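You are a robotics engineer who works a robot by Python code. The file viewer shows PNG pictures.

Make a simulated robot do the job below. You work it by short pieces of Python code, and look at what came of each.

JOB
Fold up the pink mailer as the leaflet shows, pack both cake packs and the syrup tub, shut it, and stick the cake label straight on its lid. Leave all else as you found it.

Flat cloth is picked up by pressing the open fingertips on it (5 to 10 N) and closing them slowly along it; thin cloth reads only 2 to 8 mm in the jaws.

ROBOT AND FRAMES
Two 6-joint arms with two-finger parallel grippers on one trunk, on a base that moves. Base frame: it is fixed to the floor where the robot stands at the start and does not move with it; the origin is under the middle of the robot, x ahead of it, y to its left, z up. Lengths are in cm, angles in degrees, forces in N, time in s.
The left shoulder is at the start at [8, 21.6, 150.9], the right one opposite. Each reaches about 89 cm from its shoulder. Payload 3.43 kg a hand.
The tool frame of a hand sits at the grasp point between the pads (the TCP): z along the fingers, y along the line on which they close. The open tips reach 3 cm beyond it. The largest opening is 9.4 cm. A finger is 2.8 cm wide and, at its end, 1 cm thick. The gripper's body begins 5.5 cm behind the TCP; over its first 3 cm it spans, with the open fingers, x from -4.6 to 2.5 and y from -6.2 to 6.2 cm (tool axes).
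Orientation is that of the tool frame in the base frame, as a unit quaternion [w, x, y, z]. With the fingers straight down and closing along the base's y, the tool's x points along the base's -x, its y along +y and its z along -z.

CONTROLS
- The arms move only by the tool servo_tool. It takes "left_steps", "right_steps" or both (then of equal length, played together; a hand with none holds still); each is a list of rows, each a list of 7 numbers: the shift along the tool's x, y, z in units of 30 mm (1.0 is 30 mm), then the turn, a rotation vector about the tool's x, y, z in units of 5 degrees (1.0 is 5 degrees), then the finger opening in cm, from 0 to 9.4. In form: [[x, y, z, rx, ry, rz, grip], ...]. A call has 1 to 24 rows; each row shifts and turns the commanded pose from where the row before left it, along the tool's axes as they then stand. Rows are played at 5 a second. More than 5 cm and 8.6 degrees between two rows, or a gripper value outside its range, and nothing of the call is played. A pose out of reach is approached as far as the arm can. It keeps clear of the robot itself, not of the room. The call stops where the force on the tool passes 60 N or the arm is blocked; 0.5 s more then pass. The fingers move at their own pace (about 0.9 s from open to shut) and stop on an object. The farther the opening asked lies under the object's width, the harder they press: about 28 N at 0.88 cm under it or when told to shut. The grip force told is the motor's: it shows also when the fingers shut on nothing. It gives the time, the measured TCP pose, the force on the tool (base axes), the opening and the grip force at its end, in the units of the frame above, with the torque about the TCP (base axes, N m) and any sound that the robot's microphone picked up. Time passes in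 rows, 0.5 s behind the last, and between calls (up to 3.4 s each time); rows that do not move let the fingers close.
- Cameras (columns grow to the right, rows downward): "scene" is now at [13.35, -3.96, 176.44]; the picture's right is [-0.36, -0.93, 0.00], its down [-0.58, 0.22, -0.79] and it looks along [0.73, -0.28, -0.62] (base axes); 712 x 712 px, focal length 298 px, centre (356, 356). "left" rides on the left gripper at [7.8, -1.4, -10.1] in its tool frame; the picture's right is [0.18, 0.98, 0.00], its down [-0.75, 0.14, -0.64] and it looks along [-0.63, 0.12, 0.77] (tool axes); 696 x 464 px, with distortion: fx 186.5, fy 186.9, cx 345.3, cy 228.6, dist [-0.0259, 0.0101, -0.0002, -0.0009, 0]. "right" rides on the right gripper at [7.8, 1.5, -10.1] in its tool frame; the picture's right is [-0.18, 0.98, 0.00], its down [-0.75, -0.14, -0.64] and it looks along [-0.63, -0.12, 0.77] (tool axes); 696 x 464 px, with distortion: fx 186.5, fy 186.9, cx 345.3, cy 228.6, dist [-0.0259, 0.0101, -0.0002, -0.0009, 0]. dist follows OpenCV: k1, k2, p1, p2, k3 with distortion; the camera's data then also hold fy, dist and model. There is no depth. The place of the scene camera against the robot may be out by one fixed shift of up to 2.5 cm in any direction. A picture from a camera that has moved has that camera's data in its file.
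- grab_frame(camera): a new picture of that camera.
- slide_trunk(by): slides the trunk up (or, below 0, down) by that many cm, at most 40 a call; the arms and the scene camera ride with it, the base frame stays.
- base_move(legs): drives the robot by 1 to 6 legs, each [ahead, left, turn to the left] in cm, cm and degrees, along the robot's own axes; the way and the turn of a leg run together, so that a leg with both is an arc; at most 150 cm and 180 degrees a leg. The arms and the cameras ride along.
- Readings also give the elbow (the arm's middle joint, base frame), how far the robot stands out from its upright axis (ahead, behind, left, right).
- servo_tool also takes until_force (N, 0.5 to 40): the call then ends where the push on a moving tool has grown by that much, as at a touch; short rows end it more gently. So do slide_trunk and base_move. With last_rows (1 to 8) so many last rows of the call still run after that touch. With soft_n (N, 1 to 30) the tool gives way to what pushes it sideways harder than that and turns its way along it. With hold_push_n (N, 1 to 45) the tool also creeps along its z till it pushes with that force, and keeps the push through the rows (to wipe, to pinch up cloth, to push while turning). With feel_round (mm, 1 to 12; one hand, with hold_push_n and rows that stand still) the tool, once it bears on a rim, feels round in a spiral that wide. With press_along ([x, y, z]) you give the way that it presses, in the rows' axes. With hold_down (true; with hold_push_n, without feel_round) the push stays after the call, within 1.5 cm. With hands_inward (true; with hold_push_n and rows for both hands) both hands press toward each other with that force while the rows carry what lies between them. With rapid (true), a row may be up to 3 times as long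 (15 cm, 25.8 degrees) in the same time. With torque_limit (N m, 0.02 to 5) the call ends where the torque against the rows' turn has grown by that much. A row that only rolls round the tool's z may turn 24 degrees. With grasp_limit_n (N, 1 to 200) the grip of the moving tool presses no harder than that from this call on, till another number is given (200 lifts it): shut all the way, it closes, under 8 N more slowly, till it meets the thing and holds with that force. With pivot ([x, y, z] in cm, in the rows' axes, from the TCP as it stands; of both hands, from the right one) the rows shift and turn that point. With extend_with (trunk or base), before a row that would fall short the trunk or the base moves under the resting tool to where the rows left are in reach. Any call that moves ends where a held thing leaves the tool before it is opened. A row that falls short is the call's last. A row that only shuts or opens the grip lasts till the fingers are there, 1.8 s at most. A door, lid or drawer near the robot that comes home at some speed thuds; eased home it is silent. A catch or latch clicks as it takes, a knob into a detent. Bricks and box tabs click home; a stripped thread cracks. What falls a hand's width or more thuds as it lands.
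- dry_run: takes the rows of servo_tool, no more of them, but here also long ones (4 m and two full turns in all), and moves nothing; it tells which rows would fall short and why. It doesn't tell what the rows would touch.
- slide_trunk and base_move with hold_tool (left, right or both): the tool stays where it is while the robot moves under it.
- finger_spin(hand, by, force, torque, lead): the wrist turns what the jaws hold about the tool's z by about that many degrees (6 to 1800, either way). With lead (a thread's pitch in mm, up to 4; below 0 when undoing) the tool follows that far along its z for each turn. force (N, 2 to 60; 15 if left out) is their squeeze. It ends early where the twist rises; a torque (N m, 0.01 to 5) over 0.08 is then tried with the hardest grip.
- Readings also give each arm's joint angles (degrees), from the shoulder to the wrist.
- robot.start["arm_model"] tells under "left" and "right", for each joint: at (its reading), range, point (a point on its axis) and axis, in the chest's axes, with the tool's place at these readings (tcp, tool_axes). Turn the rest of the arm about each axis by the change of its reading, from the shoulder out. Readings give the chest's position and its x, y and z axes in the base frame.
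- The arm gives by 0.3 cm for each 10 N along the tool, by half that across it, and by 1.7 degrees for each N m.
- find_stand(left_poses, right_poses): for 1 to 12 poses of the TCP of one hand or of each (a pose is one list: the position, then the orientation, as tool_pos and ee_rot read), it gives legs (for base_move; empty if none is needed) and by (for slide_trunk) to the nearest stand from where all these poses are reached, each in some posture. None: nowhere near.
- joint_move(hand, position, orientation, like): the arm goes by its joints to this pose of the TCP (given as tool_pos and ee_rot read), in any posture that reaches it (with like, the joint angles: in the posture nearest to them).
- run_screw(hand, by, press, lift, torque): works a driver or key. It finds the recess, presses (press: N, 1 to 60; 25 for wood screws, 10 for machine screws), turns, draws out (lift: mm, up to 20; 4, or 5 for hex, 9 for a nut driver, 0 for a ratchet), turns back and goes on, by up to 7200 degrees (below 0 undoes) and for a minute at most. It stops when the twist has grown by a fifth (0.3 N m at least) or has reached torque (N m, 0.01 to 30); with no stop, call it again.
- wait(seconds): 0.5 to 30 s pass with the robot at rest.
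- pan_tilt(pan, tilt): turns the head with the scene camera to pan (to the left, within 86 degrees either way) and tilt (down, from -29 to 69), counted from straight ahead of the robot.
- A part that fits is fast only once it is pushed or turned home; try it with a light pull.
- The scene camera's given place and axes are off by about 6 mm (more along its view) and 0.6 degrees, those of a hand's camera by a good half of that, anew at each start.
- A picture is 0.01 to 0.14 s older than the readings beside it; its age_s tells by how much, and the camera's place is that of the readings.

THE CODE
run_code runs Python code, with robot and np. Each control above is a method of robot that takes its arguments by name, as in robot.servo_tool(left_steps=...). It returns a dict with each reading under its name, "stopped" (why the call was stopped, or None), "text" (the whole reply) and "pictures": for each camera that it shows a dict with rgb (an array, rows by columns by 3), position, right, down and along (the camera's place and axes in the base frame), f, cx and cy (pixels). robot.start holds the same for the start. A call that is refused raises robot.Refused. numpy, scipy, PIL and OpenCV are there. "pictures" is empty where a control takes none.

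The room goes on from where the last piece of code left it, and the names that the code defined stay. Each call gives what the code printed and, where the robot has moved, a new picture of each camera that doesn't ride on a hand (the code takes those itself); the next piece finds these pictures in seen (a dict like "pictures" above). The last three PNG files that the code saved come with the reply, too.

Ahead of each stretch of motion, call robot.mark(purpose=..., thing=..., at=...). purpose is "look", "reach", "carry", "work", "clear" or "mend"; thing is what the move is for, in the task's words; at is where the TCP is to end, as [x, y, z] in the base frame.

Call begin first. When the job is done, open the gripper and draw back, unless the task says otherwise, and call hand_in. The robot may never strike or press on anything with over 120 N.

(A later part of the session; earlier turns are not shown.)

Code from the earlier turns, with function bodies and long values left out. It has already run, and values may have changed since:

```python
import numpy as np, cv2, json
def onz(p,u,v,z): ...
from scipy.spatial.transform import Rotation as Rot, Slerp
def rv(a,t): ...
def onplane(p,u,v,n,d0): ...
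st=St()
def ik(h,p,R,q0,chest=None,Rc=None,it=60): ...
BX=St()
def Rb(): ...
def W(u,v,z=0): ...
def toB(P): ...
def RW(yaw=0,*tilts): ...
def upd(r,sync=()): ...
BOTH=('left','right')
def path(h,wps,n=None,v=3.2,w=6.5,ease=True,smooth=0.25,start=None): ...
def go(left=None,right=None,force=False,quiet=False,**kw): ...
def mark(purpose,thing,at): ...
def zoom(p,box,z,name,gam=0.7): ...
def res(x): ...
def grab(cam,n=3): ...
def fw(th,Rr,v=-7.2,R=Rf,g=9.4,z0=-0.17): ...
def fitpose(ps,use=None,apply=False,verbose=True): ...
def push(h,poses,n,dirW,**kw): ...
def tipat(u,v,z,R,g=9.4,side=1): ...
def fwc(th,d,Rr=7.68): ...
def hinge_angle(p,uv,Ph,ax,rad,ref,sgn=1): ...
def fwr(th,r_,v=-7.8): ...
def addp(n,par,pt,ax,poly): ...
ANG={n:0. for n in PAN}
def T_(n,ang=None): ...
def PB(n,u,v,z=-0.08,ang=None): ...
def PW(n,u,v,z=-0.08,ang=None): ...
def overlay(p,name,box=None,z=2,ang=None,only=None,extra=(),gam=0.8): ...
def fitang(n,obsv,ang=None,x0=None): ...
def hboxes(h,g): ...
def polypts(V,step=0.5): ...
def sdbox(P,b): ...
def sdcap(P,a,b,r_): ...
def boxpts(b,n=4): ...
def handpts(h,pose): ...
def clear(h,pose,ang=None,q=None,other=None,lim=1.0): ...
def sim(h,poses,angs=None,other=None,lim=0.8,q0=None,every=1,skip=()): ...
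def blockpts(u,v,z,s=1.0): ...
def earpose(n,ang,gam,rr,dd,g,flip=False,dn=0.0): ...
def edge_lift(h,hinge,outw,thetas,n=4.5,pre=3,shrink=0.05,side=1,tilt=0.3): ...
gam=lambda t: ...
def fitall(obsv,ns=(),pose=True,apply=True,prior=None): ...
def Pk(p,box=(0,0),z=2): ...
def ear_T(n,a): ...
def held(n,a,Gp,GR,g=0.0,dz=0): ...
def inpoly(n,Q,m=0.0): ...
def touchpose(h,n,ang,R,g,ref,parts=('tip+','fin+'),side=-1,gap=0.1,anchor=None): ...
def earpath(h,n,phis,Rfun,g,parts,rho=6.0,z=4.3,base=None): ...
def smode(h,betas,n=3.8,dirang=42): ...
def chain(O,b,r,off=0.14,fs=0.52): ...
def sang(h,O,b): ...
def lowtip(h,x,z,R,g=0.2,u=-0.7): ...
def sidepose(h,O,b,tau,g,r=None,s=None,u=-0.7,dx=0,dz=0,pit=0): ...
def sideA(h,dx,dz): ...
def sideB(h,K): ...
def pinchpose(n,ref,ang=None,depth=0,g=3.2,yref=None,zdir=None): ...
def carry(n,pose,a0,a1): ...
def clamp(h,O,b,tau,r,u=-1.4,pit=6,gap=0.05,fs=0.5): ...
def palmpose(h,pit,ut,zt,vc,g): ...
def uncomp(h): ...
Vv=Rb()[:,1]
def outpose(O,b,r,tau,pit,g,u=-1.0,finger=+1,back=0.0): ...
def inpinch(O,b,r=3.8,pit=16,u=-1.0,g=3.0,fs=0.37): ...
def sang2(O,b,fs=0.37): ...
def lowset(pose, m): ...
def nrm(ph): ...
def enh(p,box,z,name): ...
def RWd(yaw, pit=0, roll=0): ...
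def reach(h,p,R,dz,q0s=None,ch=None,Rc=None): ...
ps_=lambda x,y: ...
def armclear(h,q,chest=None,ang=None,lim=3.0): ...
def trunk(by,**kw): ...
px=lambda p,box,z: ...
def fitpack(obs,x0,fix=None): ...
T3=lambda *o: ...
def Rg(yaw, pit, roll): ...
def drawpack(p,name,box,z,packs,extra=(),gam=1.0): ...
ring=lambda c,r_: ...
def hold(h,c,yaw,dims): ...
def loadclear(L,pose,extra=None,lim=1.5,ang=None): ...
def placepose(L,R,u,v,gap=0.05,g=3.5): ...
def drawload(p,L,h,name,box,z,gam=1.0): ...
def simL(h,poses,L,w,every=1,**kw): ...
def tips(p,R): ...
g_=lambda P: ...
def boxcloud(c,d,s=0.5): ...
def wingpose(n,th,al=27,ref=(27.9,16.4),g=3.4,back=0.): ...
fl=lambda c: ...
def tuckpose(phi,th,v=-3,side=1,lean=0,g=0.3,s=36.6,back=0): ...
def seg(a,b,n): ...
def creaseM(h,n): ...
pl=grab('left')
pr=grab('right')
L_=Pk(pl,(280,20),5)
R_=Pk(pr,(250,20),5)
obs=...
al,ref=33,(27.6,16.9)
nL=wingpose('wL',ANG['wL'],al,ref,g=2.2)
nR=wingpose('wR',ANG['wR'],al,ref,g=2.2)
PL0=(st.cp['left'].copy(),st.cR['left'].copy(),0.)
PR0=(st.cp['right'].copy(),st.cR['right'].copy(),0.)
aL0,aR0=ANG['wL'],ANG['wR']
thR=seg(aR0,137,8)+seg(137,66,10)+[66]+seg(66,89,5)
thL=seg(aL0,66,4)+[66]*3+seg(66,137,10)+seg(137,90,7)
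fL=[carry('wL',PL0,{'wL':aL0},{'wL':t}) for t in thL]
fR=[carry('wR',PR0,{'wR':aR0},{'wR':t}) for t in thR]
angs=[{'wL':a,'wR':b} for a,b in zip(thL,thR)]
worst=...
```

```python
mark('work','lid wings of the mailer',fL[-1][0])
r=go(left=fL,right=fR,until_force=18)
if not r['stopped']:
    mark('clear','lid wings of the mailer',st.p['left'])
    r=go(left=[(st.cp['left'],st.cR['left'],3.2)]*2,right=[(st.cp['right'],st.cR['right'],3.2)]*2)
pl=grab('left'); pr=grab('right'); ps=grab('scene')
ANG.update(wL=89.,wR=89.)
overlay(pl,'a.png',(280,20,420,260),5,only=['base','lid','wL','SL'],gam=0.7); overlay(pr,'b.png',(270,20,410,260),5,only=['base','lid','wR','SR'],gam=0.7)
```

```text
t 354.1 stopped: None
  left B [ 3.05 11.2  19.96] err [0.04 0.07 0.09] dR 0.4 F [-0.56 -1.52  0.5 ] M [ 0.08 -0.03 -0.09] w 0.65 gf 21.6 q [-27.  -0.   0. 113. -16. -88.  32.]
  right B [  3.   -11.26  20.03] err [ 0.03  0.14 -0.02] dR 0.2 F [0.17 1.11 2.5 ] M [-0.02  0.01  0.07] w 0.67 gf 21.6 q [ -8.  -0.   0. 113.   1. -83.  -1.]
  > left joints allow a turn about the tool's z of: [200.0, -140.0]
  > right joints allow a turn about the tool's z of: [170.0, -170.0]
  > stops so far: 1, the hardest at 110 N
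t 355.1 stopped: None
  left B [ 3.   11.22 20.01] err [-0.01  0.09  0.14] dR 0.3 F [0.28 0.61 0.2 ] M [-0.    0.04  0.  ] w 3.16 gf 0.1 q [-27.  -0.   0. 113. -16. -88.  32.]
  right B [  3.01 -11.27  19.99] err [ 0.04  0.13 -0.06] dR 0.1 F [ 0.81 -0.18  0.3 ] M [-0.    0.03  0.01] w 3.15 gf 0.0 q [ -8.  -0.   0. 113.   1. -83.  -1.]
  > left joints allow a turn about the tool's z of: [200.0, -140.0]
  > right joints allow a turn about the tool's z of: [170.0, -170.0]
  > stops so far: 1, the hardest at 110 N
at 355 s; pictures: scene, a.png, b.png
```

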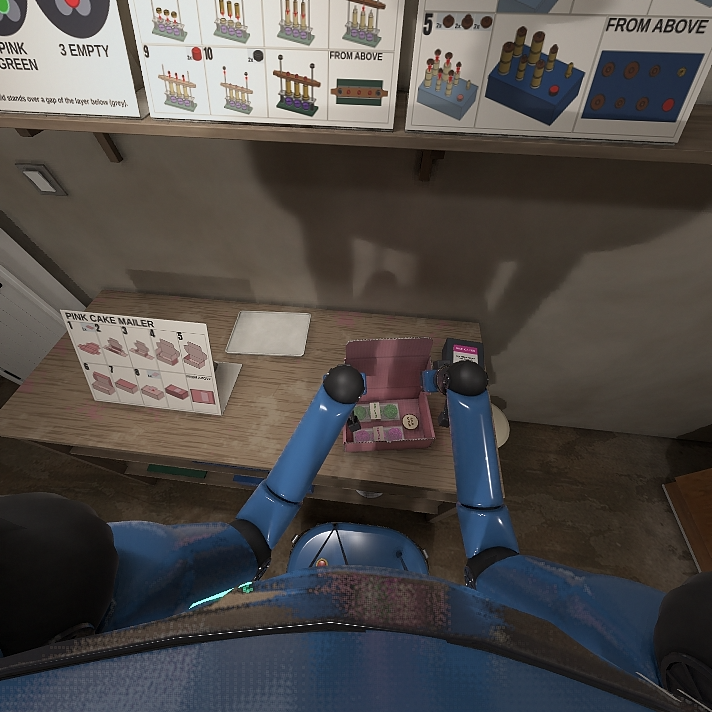

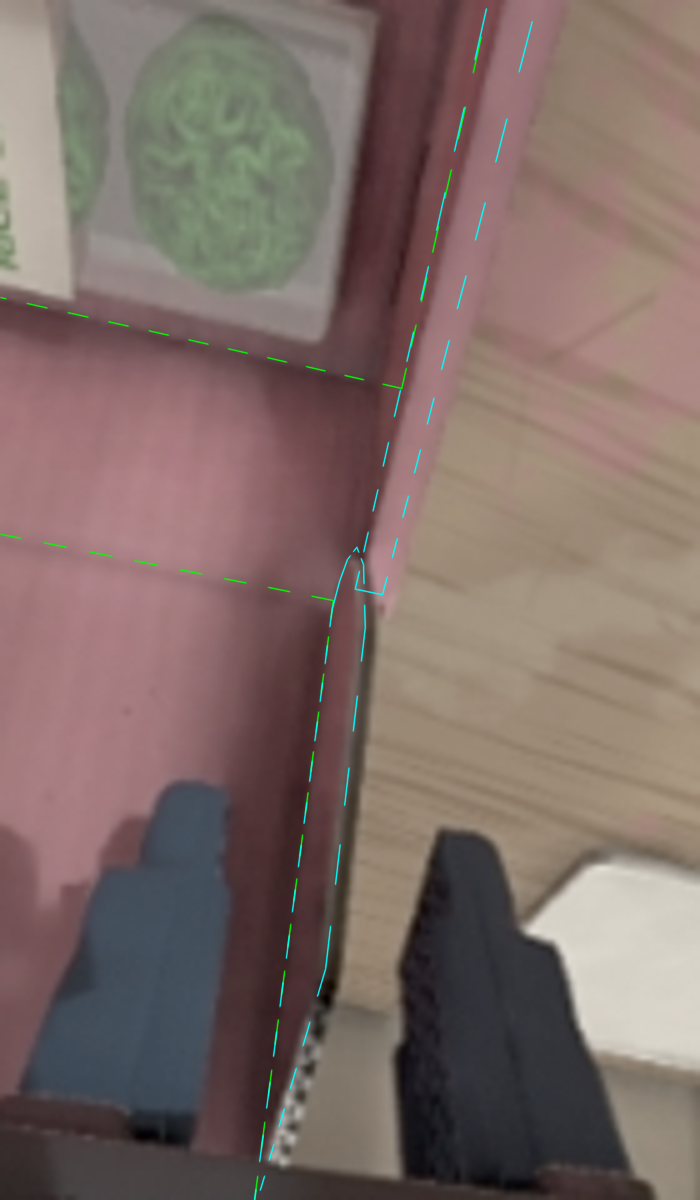

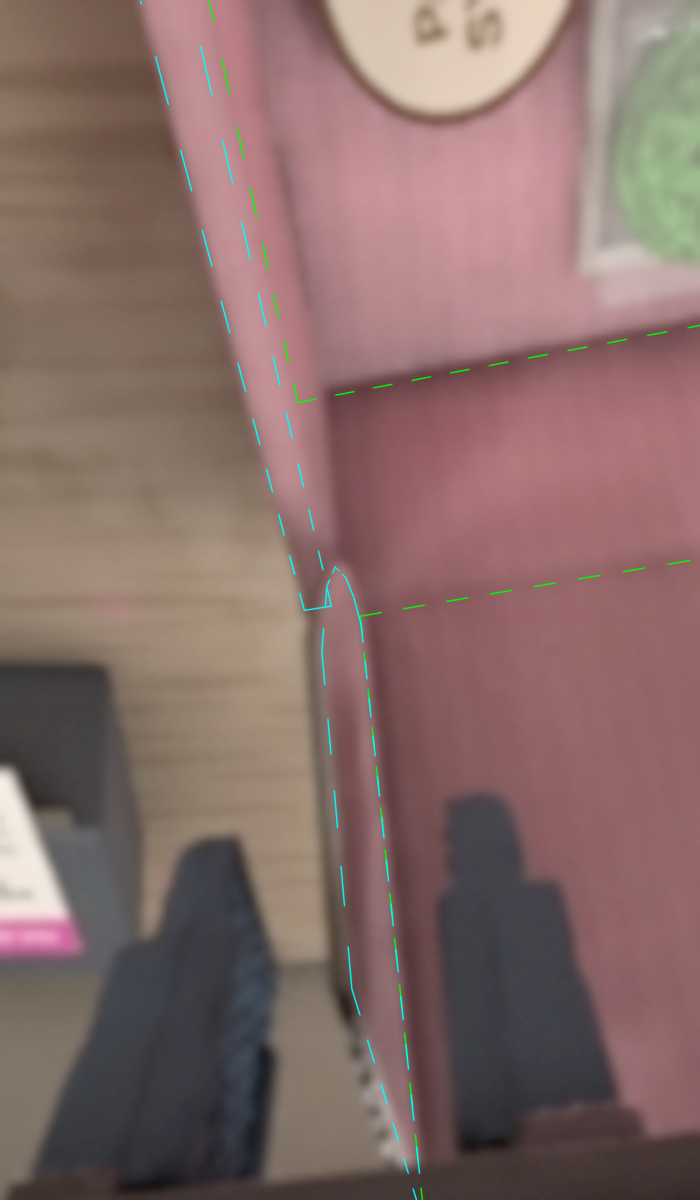

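```python
zoom(pl,(320,20,410,260),5.5,'a.png',0.7); zoom(pr,(280,20,370,260),5.5,'b.png',0.7)
def prof(p,y,x0,x1,dy=2): 
    a=p['rgb'][y-dy:y+dy+1,x0:x1].astype(float).mean(0); return ' '.join('%d:%d/%d'%(x0+i,v[0],v[1]) for i,v in enumerate(a))
print('L wing',prof(pl,170,342,358,1)); print('L wall',prof(pl,60,366,390,0)); print('L wall',prof(pl,110,352,372,0))
print('R wing',prof(pr,180,328,346,1)); print('R wall',prof(pr,60,304,328,0)); print('R wall',prof(pr,100,314,338,0))
```

```text
L wing 342:45/22 343:59/32 344:65/36 345:68/36 346:70/38 347:70/41 348:71/48 349:72/57 350:52/43 351:41/34 352:59/48 353:112/97 354:123/105 355:122/103 356:120/101 357:119/99
L wall 366:83/44 367:85/44 368:85/44 369:82/42 370:82/43 371:102/62 372:117/76 373:122/80 374:125/82 375:127/84 376:128/85 377:128/85 378:126/84 379:126/84 380:123/84 381:115/79 382:110/78 383:113/84 384:114/85 385:115/85 386:118/86 387:121/87 388:122/87 389:121/86
L wall 352:60/32 353:61/33 354:58/29 355:62/32 356:69/37 357:70/36 358:90/52 359:122/81 360:133/88 361:138/91 362:139/92 363:138/92 364:137/91 365:134/90 366:128/89 367:128/96 368:134/108 369:133/111 370:132/111 371:133/112
R wing 328:132/108 329:134/110 330:136/112 331:136/112 332:124/103 333:96/80 334:77/64 335:87/74 336:98/81 337:90/67 338:80/51 339:79/46 340:81/45 341:86/49 342:95/58 343:106/67 344:114/74 345:109/72
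R wall 304:80/58 305:80/58 306:82/58 307:88/60 308:106/70 309:133/89 310:153/101 311:165/108 312:169/111 313:173/114 314:175/116 315:175/115 316:173/113 317:171/111 318:171/111 319:168/106 320:163/100 321:161/97 322:160/94 323:157/92 324:151/89 325:142/85 326:131/79 327:118/71
R wall 314:80/60 315:79/60 316:77/58 317:80/57 318:93/65 319:120/82 320:147/100 321:162/108 322:169/112 323:172/115 324:173/115 325:174/116 326:170/113 327:166/108 328:159/101 329:152/94 330:146/89 331:141/84 332:133/80 333:123/75 334:104/62 335:81/43 336:69/34 337:70/36
at 355 s; pictures: a.png, b.png
```

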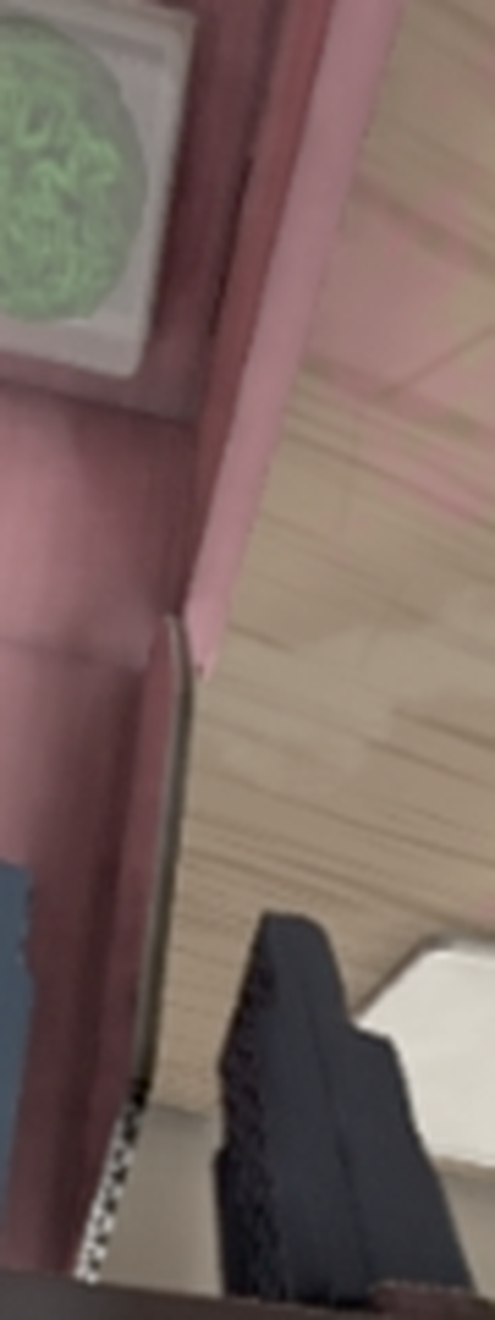

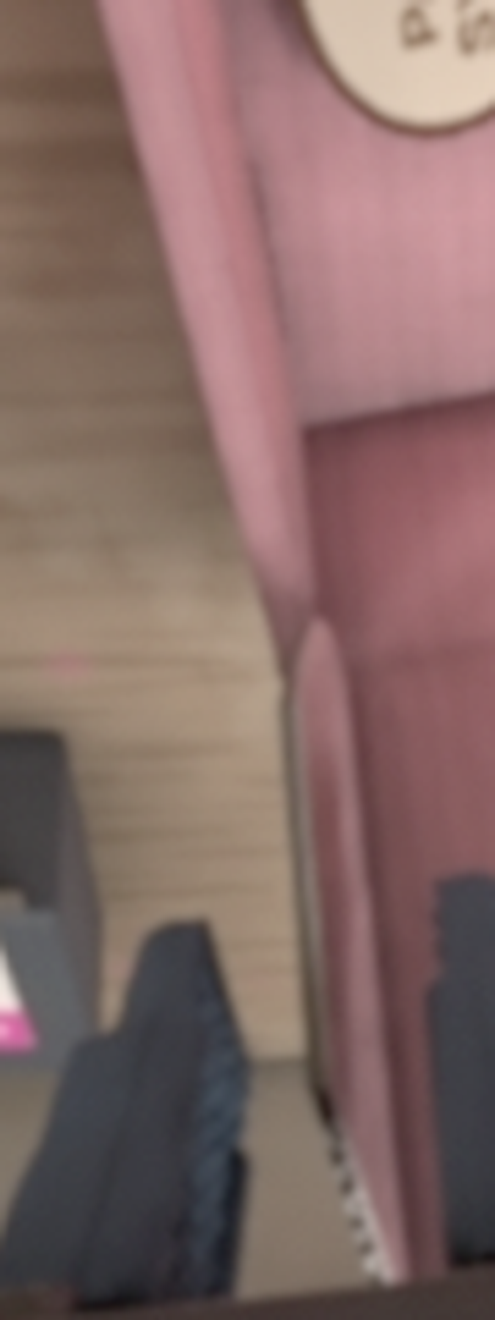

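```python
nU=Rb()[:,0]
def onu(p,x,y,u): return toB(onplane(p,x,y,nU,nU@BX.O+u))
print('L wing outer',onu(pl,352.3,170,1.35),'inner',onu(pl,347.5,170,1.35))
print('L wall inner',toB(onz(pl,371,60,93.1)),toB(onz(pl,358.3,110,93.1)),'outer',toB(onz(pl,381,60,93.1)),toB(onz(pl,367,110,93.1)))
print('R wing outer',onu(pr,332.8,180,1.35),'inner',onu(pr,337.2,180,1.35))
print('R wall inner',toB(onz(pr,319.3,60,93.1)),toB(onz(pr,328,100,93.1)),'outer',toB(onz(pr,308.6,60,93.1)),toB(onz(pr,319.1,100,93.1)))
print('L crease',onu(pl,320+138/5.5,20+700/5.5,8.0),onu(pl,320+98/5.5,20+1050/5.5,8.3),'R crease',onu(pr,280+352/5.5,20+700/5.5,8.0),onu(pr,280+385/5.5,20+1050/5.5,8.3))
```

```text
L wing outer [ 1.35 11.42 17.38] inner [ 1.35 11.1  17.45]
L wall inner [-0.25 11.82  7.9 ] [ 3.97 11.74  7.9 ] outer [-0.41 12.57  7.9 ] [ 3.77 12.58  7.9 ]
R wing outer [  1.35 -11.48  17.81] inner [  1.35 -11.18  17.86]
R wall inner [ -0.57 -11.57   7.9 ] [  2.59 -11.59   7.9 ] outer [ -0.71 -12.38   7.9 ] [  2.43 -12.4    7.9 ]
L crease [ 8.   11.15  8.93] [ 8.3  11.25 17.04] R crease [  8.   -10.91   8.5 ] [  8.3  -11.01  16.76]
at 355 s; pictures: none, as the robot has not moved
```

```python
BX.O=BX.O+Rb()@[0,0.1,0]; ANG.update(wL=89.5,wR=87.7)
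for side,lean,v in ((-1,20,-5),(-1,35,-6),(-1,50,-8),(1,-20,-5),(1,-35,-6),(1,-50,-8),(-1,-20,0),(1,20,0)):
  q=st.q['right'].copy(); q[6]=side*80; out=[]
  for phi,th,b in ((-3,1,4.5),(-3,1,0),(-3,25,0),(-3,50,0),(-3,75,0),(-3,98,0)):
    P=tuckpose(phi,th,v=v,side=side,lean=lean,back=b,s=37.2); q,e,er,_=ik('right',P[0],P[1],q,it=100); out.append(str(np.delete(q,2).round().astype(int)[2:])+('!%.0f'%er if er>.6 or e>.15 else ''))
  print(side,lean,' '.join(out))
```

```text
-1 20 [  91   25 -115  -77]!11 [  89   23 -115  -78]!5 [ 111   21 -104  -85] [121  22 -73 -97] [ 115   38  -35 -123] [  97  119  -24 -172]!39
-1 35 [  87   41 -115  -77]!7 [  86   39 -115  -78]!1 [ 106   39 -102  -90] [ 115   43  -79 -110] [ 110   64  -54 -145] [  94  101  -49 -172]!23
-1 50 [  79   55 -115  -80]!3 [  79   54 -114  -81] [  97   55 -103  -97] [ 104   61  -88 -121] [ 100   75  -75 -154] [  86   95  -72 -172]!19
1 -20 [  91   25 -115  103]!11 [  89   23 -115  102]!5 [ 111   21 -104   95] [121  22 -73  83] [115  39 -35  57] [ 97 120 -24 -32]
1 -35 [  87   41 -115  103]!7 [  86   39 -115  102]!1 [ 106   39 -102   90] [115  43 -79  70] [110  64 -54  35] [ 94 101 -49 -15]
1 -50 [  79   55 -115  100]!3 [  79   54 -114   99] [  97   55 -103   83] [104  61 -88  59] [100  75 -75  26] [ 86  95 -72 -11]
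-1 -20 [  81  -23 -115  -82]!14 [  80  -22 -115  -81]!8 [ 102  -29 -109  -75] [112 -40 -86 -60] [107 -64 -63 -29] [ 89 -99 -58  13]
1 20 [  81  -23 -115   98]!14 [  80  -22 -115   99]!8 [ 102  -29 -109  105] [112 -40 -86 120] [107 -64 -63 151] [ 89 -99 -58 172]!20
at 355 s; pictures: none, as the robot has not moved
```

```python
upd(st.r,BOTH)
Rbk=RW(0,('u',-46),('z',-14))
bk=touchpose('left','B',{},Rbk,0.0,(7.85+3.6,8.3),parts=('tip+','tip-','fin+','fin-'),side=-1,gap=0.55,anchor=np.array([0,0,3.]))
print(toB(bk[0]),toB(tips(bk[0],bk[1])))
pLc,RLc=st.cp['left'],st.cR['left']; pRc,RRc=st.cp['right'],st.cR['right']
def tp_(th,back=0,g=3.4,tilt=0):
    P=tuckpose(ANG['lid'],th,v=-6,side=-1,lean=35,s=37.0,g=g); R=rv(Vv,-tilt)@P[1]
    return (P[0]-R[:,2]*back,R,g)
preT=tp_(ANG['T'],5.2,3.6,tilt=10); print(toB(preT[0]),preT[1][:,2]@Rb())
wL_=[(pLc-RLc[:,2]*5,None,3.2),(W(1,19,22),RW(-5,('v',-18),('u',-18)),2.0),(W(10.5,19.5,14),RW(0,('u',-38),('z',-14)),0.5),(bk[0]+Rb()@[1.0,2.5,2.2],Rbk,0.),bk]
wR_=[(pRc-RRc[:,2]*5,None,3.2),(W(1,-12,32),Rot.from_matrix([RRc,preT[1]]).mean().as_matrix(),3.4),preT]
n=max(len(path('left',wL_,v=3.6)),len(path('right',wR_,v=3.6,w=7)))
pL=path('left',wL_,n=n,smooth=0.35); pR=path('right',wR_,n=n,smooth=0.35)
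qL=sim('left',pL,None,other=pR); qR=sim('right',pR,None,other=pL)
```

```text
[10.5  10.39  5.58] [9.98 8.3  3.49]
[ 8.62 -8.98 33.26] [ 0.11  0.57 -0.81]
0 [ 2.6 11.1 20.7] q [-28  -1 115 -16 -90  33] dq1  {}
1 [ 1.5 11.2 22.7] q [-29  -1 119 -17 -94  32] dq4  {}
2 [ 0.7 12.3 23.9] q [-26  -2 123 -14 -96  30] dq4  {'tip-/wL': 0.79}
3 [ 0.8 14.6 23.3] q [-18  -4 125  -4 -95  25] dq9  {'tip-/wL': 0.8}
4 [ 0.9 17.1 22.6] q [-10  -5 125   6 -95  18] dq9  {}
5 [ 1.7 18.8 21.5] q [ -2  -4 121  15 -96  13] dq8  {}
6 [ 3.3 19.1 20.1] q [  2   0 114  21 -98   8] dq7  {}
7 [ 5.1 19.2 18.5] q [  4   4 106  26 -99   4] dq8  {}
8 [ 6.9 19.3 17. ] q [   7    9   96   31 -100   -1] dq9  {}
9 [ 8.8 19.4 15.5] q [   8   15   84   35 -101   -5] dq11  {}
10 [10.2 18.9 13.8] q [   9   20   71   37 -100  -10] dq12  {}
11 [10.9 17.1 11.8] q [  7  23  63  40 -95 -13] dq8  {}
12 [11.2 14.9  9.6] q [  6  25  54  43 -90 -16] dq9  {}
13 [11.2 12.6  7.6] q [  4  29  43  46 -84 -19] dq10  {}
14 [10.7 11.   6.1] q [  2  30  38  47 -80 -21] dq5  {'tip-/B': 0.74, 'body/lid': 0.53, 'body/wL': 0.53}
15 [10.5 10.4  5.6] q [  1  30  36  47 -78 -22] dq1  {'tip+/B': 0.71, 'tip-/B': 0.53, 'body/lid': -0.03, 'body/wL': -0.03}
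0 [  2.6 -11.4  20.8] q [ -9  -1 115   1 -85  -1] dq1  {}
1 [  1.5 -11.4  22.9] q [ -8  -1 120   1 -89  -1] dq4  {}
2 [  0.7 -11.5  24.9] q [ -7  -1 123   3 -93  -6] dq4  {}
3 [  0.7 -11.6  26.3] q [ -5  -1 125   8 -95 -14] dq7  {}
4 [  0.7 -11.7  27.5] q [ -2   1 126  12 -97 -21] dq7  {}
5 [  0.8 -11.7  28.7] q [   0    2  126   17 -100  -28] dq6  {}
6 [  0.9 -11.8  29.9] q [   2    4  126   22 -104  -34] dq6  {}
7 [  1.  -11.9  31.1] q [   4    7  125   26 -107  -40] dq5  {}
8 [  1.5 -11.8  31.9] q [   5    9  124   30 -110  -46] dq5  {}
9 [  2.6 -11.4  32.3] q [   5   12  120   33 -111  -51] dq5  {}
10 [  3.8 -10.9  32.5] q [   5   15  116   35 -113  -57] dq5  {}
11 [  5.  -10.4  32.7] q [   4   18  112   37 -114  -63] dq5  {}
12 [ 6.2 -9.9 32.9] q [   4   21  107   39 -115  -69] dq5  {'tip-/T': 0.07}
13 [ 7.4 -9.5 33.1] q [   3   24  102   40 -115  -75] dq6 !!UNREACH 0.4 1.2 {'tip-/T': 0.31}
14 [ 8.3 -9.1 33.2] q [   3   27   98   41 -115  -80] dq4 !!UNREACH 0.8 2.1 {}
15 [ 8.6 -9.  33.3] q [   2   28   97   41 -115  -81] dq1 !!UNREACH 0.9 2.4 {}
at 355 s; pictures: none, as the robot has not moved
```

```python
Rbk=RW(0,('u',-52),('z',-20))
bk=touchpose('left','B',{},Rbk,0.0,(7.85+3.6,9.0),parts=('tip+','tip-','fin+','fin-'),side=-1,gap=0.55,anchor=np.array([0,0,3.]))
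print(toB(bk[0]),toB(tips(bk[0],bk[1])))
preT=tp_(ANG['T'],5.6,3.8,tilt=14); print(toB(preT[0]))
wL_=[(pLc-RLc[:,2]*6,None,3.2),(W(1,19.5,22),RW(-5,('v',-18),('u',-20)),2.0),(W(10.5,20,13.5),RW(0,('u',-42),('z',-16)),0.5),(bk[0]+Rb()@[1.0,2.5,2.0],Rbk,0.),bk]
wR_=[(pRc-RRc[:,2]*5.5,None,3.2),(W(2,-12,34),Rot.from_matrix([RRc,preT[1]]).mean([0.4,0.6]).as_matrix(),3.6),(preT[0]+Rb()@[-2.2,-0.4,0.9],None,3.8),preT]
wR_[2]=(wR_[2][0],Rot.from_matrix([RRc,preT[1]]).mean([0.15,0.85]).as_matrix(),3.8)
n=max(len(path('left',wL_,v=3.6)),len(path('right',wR_,v=3.6,w=7)))
pL=path('left',wL_,n=n,smooth=0.35); pR=path('right',wR_,n=n,smooth=0.35)
qL=sim('left',pL,None,other=pR); qR=sim('right',pR,None,other=pL)
```

```text
[10.78 11.22  5.34] [9.97 9.   3.49]
[ 8.27 -9.21 33.53]
0 [ 2.6 11.1 20.7] q [-28  -1 115 -17 -90  33] dq1  {}
1 [ 1.4 11.1 22.9] q [-29  -1 119 -17 -94  32] dq4  {}
2 [ 0.4 11.9 24.6] q [-28  -2 124 -16 -97  31] dq4  {}
3 [ 0.4 14.3 24. ] q [-20  -4 126  -5 -96  26] dq10  {}
4 [ 0.7 16.9 23. ] q [-10  -6 126   5 -95  19] dq10  {}
5 [ 1.3 19.  21.9] q [ -2  -5 123  15 -95  13] dq10  {}
6 [ 2.8 19.6 20.4] q [  3  -2 116  22 -97   7] dq7  {}
7 [ 4.6 19.7 18.8] q [  6   3 107  28 -99   3] dq8  {}
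8 [ 6.4 19.8 17.2] q [   8    8   97   33 -100   -2] dq10  {}
9 [ 8.2 19.9 15.6] q [  10   14   85   37 -101   -7] dq11  {}
10 [ 9.9 19.8 13.9] q [  10   20   71   40 -101  -13] dq14  {}
11 [10.8 18.4 11.9] q [ 10  25  58  42 -98 -18] dq13  {}
12 [11.3 16.   9.6] q [  8  30  43  45 -92 -24] dq15  {}
13 [11.5 13.7  7.4] q [  6  41  17  49 -83 -35] dq25 !!UNREACH 0.4 0.3 {}
14 [11.  11.8  5.8] q [  4  37  22  49 -82 -33] dq4 !!UNREACH 1.2 0.7 {'tip-/B': 0.73}
15 [10.8 11.2  5.3] q [  3  37  22  50 -81 -33] dq0 !!UNREACH 1.4 0.9 {'tip+/B': 0.72, 'tip-/B': 0.49}
0 [  2.6 -11.4  20.8] q [ -9  -1 115   1 -85  -1] dq1  {}
1 [  1.4 -11.4  23. ] q [ -8  -1 120   1 -89  -1] dq4  {}
2 [  0.6 -11.5  25.2] q [ -7  -1 124   3 -93  -5] dq4  {}
3 [  0.6 -11.5  26.5] q [ -5  -1 125   7 -95 -13] dq7  {}
4 [  0.9 -11.6  27.7] q [ -3   1 126  11 -97 -20] dq7  {}
5 [  1.1 -11.7  28.9] q [ -1   2 126  16 -99 -28] dq7  {}
6 [  1.3 -11.8  30.1] q [   1    4  126   20 -102  -34] dq6  {}
7 [  1.5 -11.8  31.2] q [   3    6  126   25 -105  -40] dq6  {}
8 [  1.7 -11.9  32.4] q [   5    9  125   29 -109  -46] dq5  {}
9 [  2.1 -11.9  33.5] q [   6   11  123   33 -112  -52] dq5  {}
10 [  2.9 -11.5  34. ] q [   6   14  120   36 -113  -57] dq5  {}
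11 [  4.1 -10.8  34.2] q [   5   17  116   38 -114  -63] dq5  {}
12 [  5.3 -10.1  34.3] q [   4   20  112   40 -115  -69] dq5  {}
13 [ 6.7 -9.5 34.1] q [   4   23  107   41 -115  -76] dq6 !!UNREACH 0.2 0.5 {}
14 [ 7.9 -9.3 33.7] q [   3   25  102   41 -115  -81] dq5 !!UNREACH 0.2 0.6 {}
15 [ 8.3 -9.2 33.5] q [   3   26  100   41 -115  -83] dq1 !!UNREACH 0.2 0.6 {}
at 355 s; pictures: none, as the robot has not moved
```

```python
res=[]
for lean in (40,45,50,55):
  for yz in (-14,-7,0):
    for zz,vv in ((3.5,9.5),(3.5,10.3),(5,9.5),(5,10.3)):
        R=RW(0,('u',-lean),('z',yz))
        P=touchpose('left','B',{},R,0.0,(7.85+zz,vv),parts=('tip+','tip-','fin+','fin-'),side=-1,gap=0.55,anchor=np.array([0,0,3.]))
        q,e,er,_=ik('left',P[0],P[1],np.array([1,30,0,40,47,-78,-22.]))
        c={k:float(v) for k,v in clear('left',P,None,q,None,3).items() if not k.startswith(('tip','fin'))}
        if e<.1 and q[3]>28: res.append((min(c.values()) if c else 3,lean,yz,zz,vv,int(q[3]),min(c,key=c.get) if c else ''))
for x in sorted(res)[::-1][:12]: print(x)
```

```text
(3, 55, -7, 5, 10.3, 40, '')
(3, 55, -7, 3.5, 10.3, 31, '')
(2.94, 55, 0, 3.5, 10.3, 43, 'body/lid')
(2.93, 55, 0, 5, 10.3, 50, 'body/wL')
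(2.53, 50, -14, 5, 10.3, 37, 'body/lid')
(2.35, 55, -7, 3.5, 9.5, 31, 'body/lid')
(2.34, 55, -7, 5, 9.5, 39, 'body/lid')
(2.32, 50, -7, 3.5, 10.3, 41, 'body/lid')
(2.31, 50, -7, 5, 10.3, 47, 'body/lid')
(2.14, 55, 0, 5, 9.5, 49, 'body/lid')
(2.14, 55, 0, 3.5, 9.5, 43, 'body/lid')
(2.11, 50, 0, 5, 10.3, 55, 'body/lid')
at 355 s; pictures: none, as the robot has not moved
```

```python
Rbk=RW(0,('u',-52),('z',-8))
bk=touchpose('left','B',{},Rbk,0.0,(7.85+4.2,9.6),parts=('tip+','tip-','fin+','fin-'),side=-1,gap=0.55,anchor=np.array([0,0,3.]))
preT=tp_(ANG['T'],5.4,3.8,tilt=15.5)
wL_=[(pLc-RLc[:,2]*6,None,3.2),(W(1,19.5,22),RW(-5,('v',-18),('u',-20)),2.0),(W(10.0,20.5,13.5),RW(0,('u',-42),('z',-6)),0.5),(bk[0]+Rb()@[1.0,2.8,2.0],Rbk,0.),bk]
wR_=[(pRc-RRc[:,2]*5.5,None,3.2),(W(2,-12,34),Rot.from_matrix([RRc,preT[1]]).mean([0.4,0.6]).as_matrix(),3.6),(preT[0]+Rb()@[-2.2,-0.4,0.9],Rot.from_matrix([RRc,preT[1]]).mean([0.15,0.85]).as_matrix(),3.8),preT]
n=max(len(path('left',wL_,v=3.6)),len(path('right',wR_,v=3.6,w=7)))
pL=path('left',wL_,n=n,smooth=0.35); pR=path('right',wR_,n=n,smooth=0.35)
qL=sim('left',pL,None,other=pR,lim=1.2); qR=sim('right',pR[9:],None,other=pL[9:],lim=1.2,q0=np.array([6,11,0,123,33,-112,-52.]))
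```

```text
0 [ 2.6 11.1 20.7] q [-28  -1 115 -16 -90  33] dq1  {}
1 [ 1.5 11.1 22.7] q [-29  -1 119 -17 -94  32] dq4  {}
2 [ 0.4 11.8 24.5] q [-29  -2 123 -17 -97  31] dq4  {}
3 [ 0.4 13.8 24.2] q [-22  -4 126  -7 -96  27] dq9  {}
4 [ 0.6 16.2 23.3] q [-13  -5 126   3 -95  21] dq10  {}
5 [ 1.1 18.5 22.2] q [ -4  -6 124  12 -95  15] dq9  {}
6 [ 2.3 19.6 20.8] q [  2  -3 119  20 -96  10] dq7  {}
7 [ 4.1 19.8 19.1] q [  5   1 110  27 -97   6] dq8  {}
8 [ 5.9 20.  17.4] q [  8   5 101  32 -97   3] dq9  {}
9 [ 7.7 20.2 15.6] q [ 10  10  90  37 -98  -1] dq10  {}
10 [ 9.4 20.2 13.9] q [ 12  16  77  41 -97  -5] dq12  {}
11 [10.4 18.8 11.9] q [ 11  19  67  44 -94  -9] dq10  {}
12 [10.9 16.6  9.7] q [  9  22  56  48 -89 -14] dq10  {}
13 [10.9 14.3  7.7] q [  8  26  45  52 -84 -19] dq11  {'tip-/B': 1.13, 'tip-/eBL': 1.14, 'tip+/OL': 1.18, 'tip-/OL': 1.17}
14 [10.5 12.5  6.4] q [  5  27  41  53 -80 -21] dq4  {'tip+/B': 0.81, 'fin+/B': 1.16, 'tip-/B': 0.73, 'fin-/B': 0.93, 'fin-/lid': 1.06, 'tip+/eBL': 0.97, 'fin+/eBL': 1.16, 'tip-/eBL': 0.96, 'fin-/eBL': 0.95, 'fin-/wL': 1.16, 'tip+/OL': 0.98, 'fin+/OL': 1.06, 'tip-/OL': 0.98, 'fin-/OL': 0.98}
15 [10.3 11.9  5.9] q [  5  27  40  53 -79 -21] dq1  {'tip+/B': 0.57, 'fin+/B': 0.84, 'tip-/B': 0.51, 'fin-/B': 0.7, 'fin-/lid': 0.91, 'tip+/eBL': 0.84, 'fin+/eBL': 0.84, 'tip-/eBL': 0.84, 'fin-/eBL': 0.82, 'fin-/wL': 1.04, 'tip+/OL': 0.85, 'fin+/OL': 0.85, 'tip-/OL': 0.88, 'fin-/OL': 0.85, 'fin-/IL': 1.18}
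0 [  2.1 -11.9  33.5] q [   6   11  124   32 -111  -52] dq1  {}
1 [  2.8 -11.5  34. ] q [   6   14  121   35 -113  -58] dq5  {}
2 [  4.  -10.7  34.1] q [   5   16  117   37 -113  -64] dq5  {}
3 [  5.3 -10.   34.2] q [   4   19  113   39 -114  -70] dq5  {}
4 [ 6.6 -9.4 33.9] q [   4   22  107   40 -115  -76] dq6  {'tip-/T': 0.91}
5 [ 7.8 -9.2 33.5] q [   3   24  103   41 -115  -82] dq5  {}
6 [ 8.2 -9.1 33.3] q [   3   25  101   41 -115  -84] dq1  {}
at 355 s; pictures: none, as the robot has not moved
```

```python
mark('reach','tuck flap of the mailer',tp_(ANG['T'])[0])
r=go(left=pL,right=pR)
pl=grab('left'); pr=grab('right'); ps=grab('scene')
overlay(pl,'a.png',(0,0,696,464),2,only=['base','B','lid','wL','OL'],gam=0.7); overlay(pr,'b.png',(0,0,696,464),2,only=['base','lid','T','wR','wL','SR'],gam=0.7)
overlay(ps,'c.png',(310,325,460,460),8,only=['base','F','B','lid','T','wL','wR','SR','SL'])
```

```text
t 359.6 stopped: None
  left B [10.26 11.79  5.87] err [-0.   -0.15 -0.07] dR 0.2 F [-0.74  1.28  0.2 ] M [-0.03 -0.01 -0.04] w 0.0 gf 9.6 q [  4.  27.   0.  39.  53. -78. -21.]
  right B [ 8.23 -9.19 33.19] err [ 0.04 -0.1  -0.16] dR 0.3 F [-0.37 -1.01  0.3 ] M [-0.02 -0.02  0.01] w 3.75 gf 0.0 q [   3.   25.    0.  101.   41. -115.  -84.]
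  > left joints allow a turn about the tool's z of: [150.0, -190.0]
  > right joints allow a turn about the tool's z of: [250.0, -80.0]
  > stops so far: 1, the hardest at 110 N
at 360 s; pictures: scene, a.png, b.png, c.png
```

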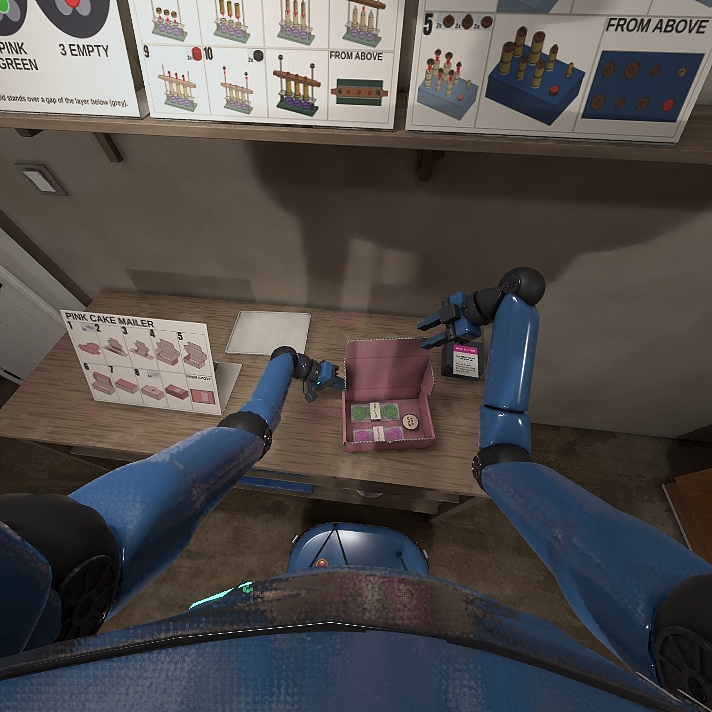

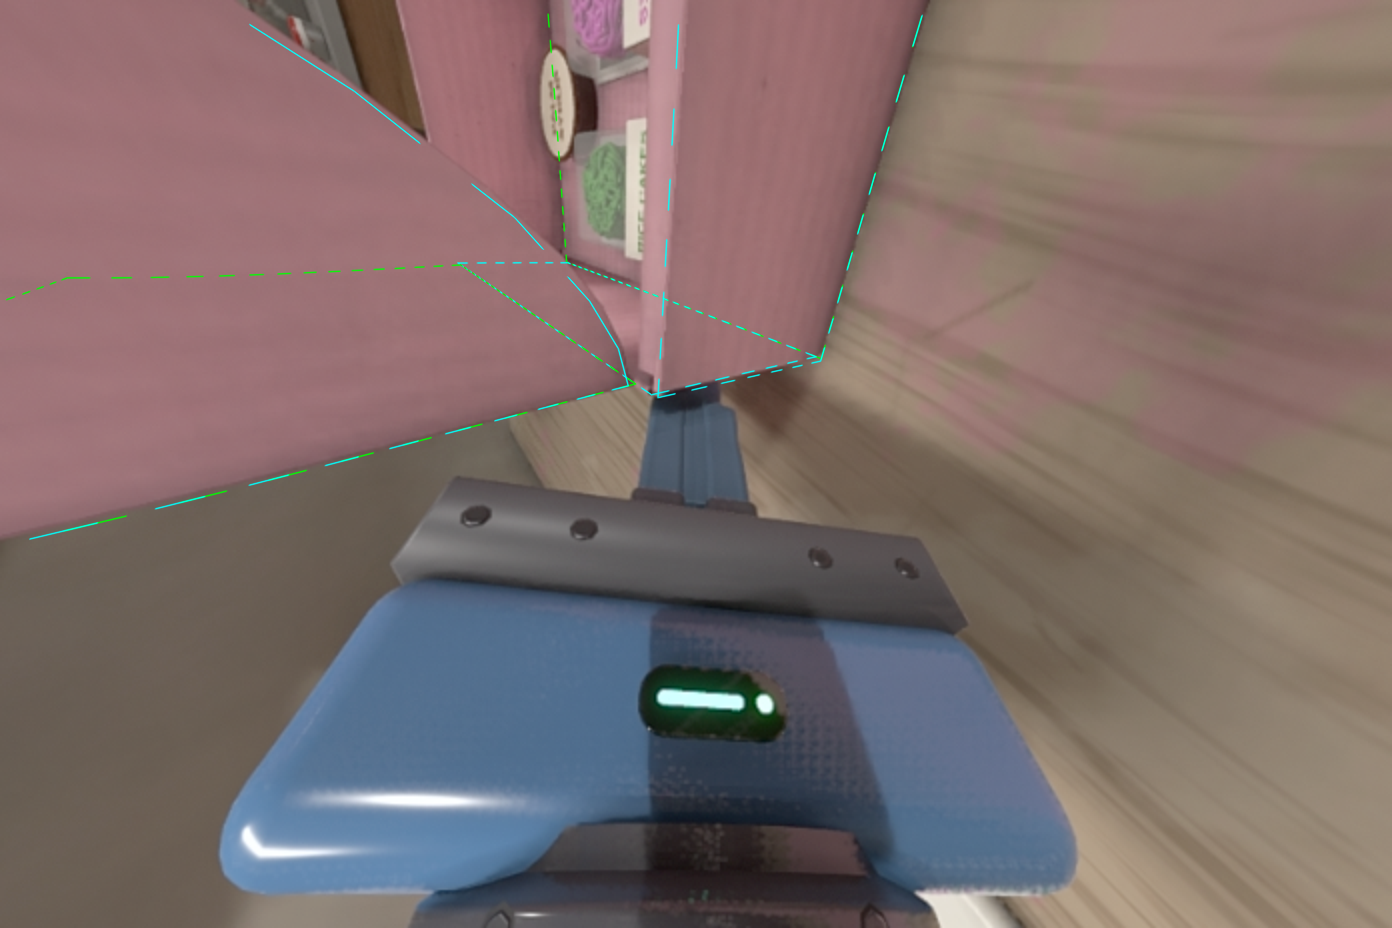

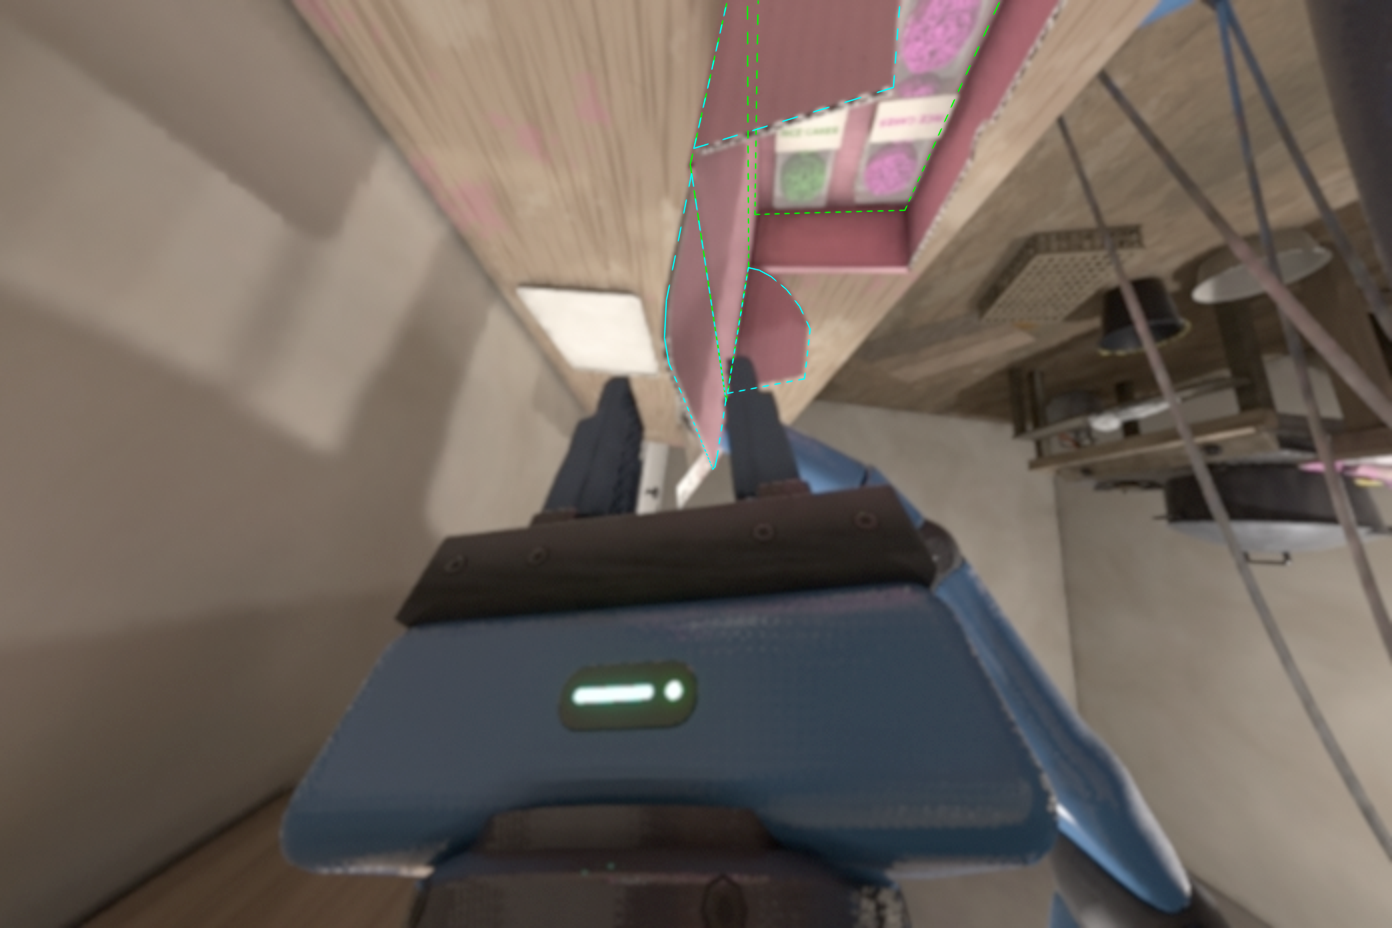

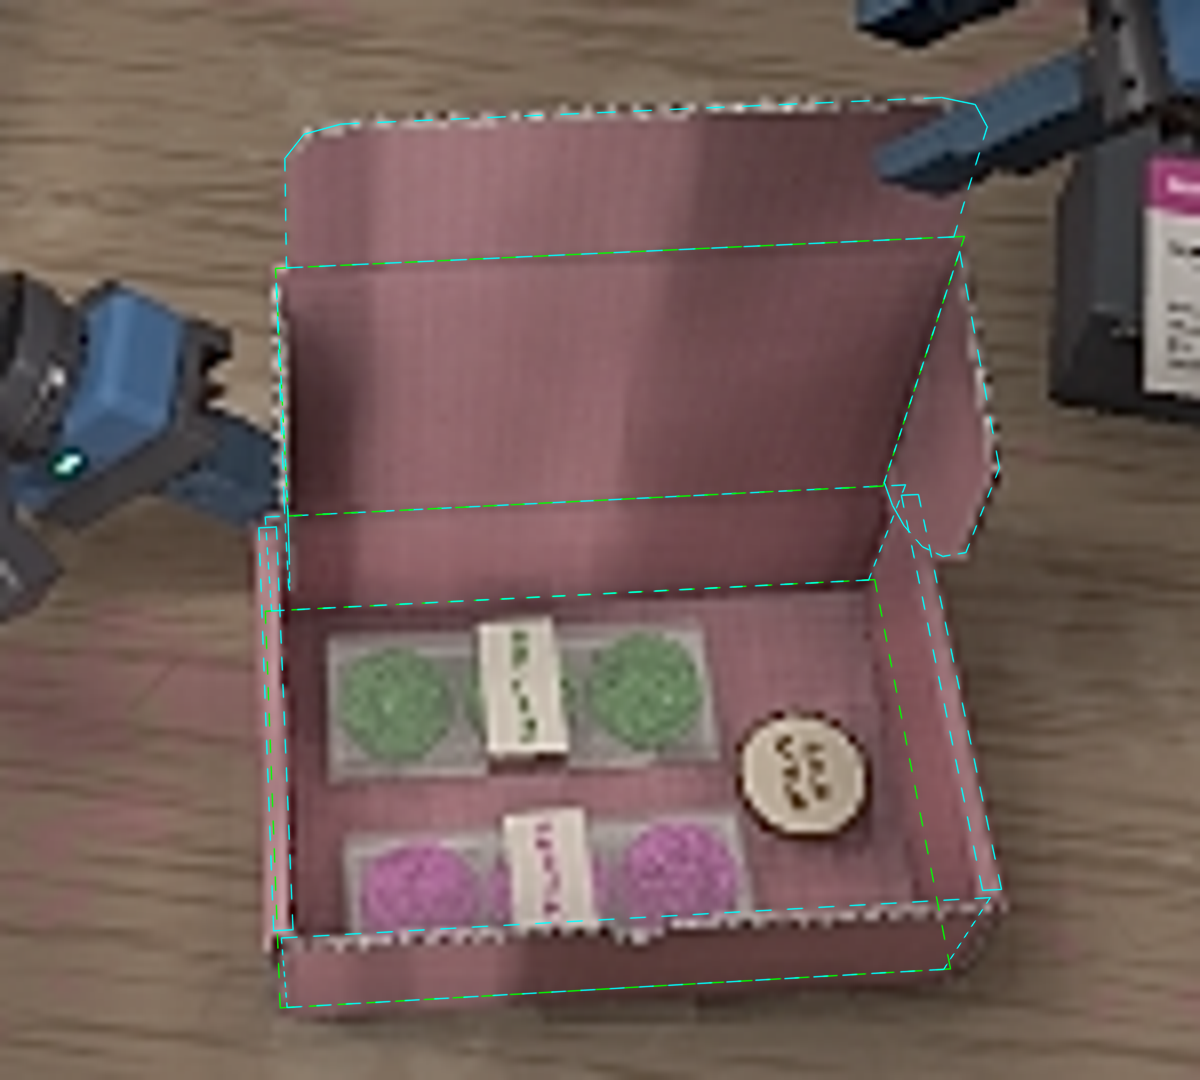

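```python
overlay(pl,'a.png',(280,100,450,240),7,only=['base','B','wL','OL'],gam=0.7); overlay(pr,'b.png',(320,0,540,240),5,only=['base','F','lid','T','wR','wL','SL'],gam=0.7)
```

```text
at 360 s; pictures: a.png, b.png
```

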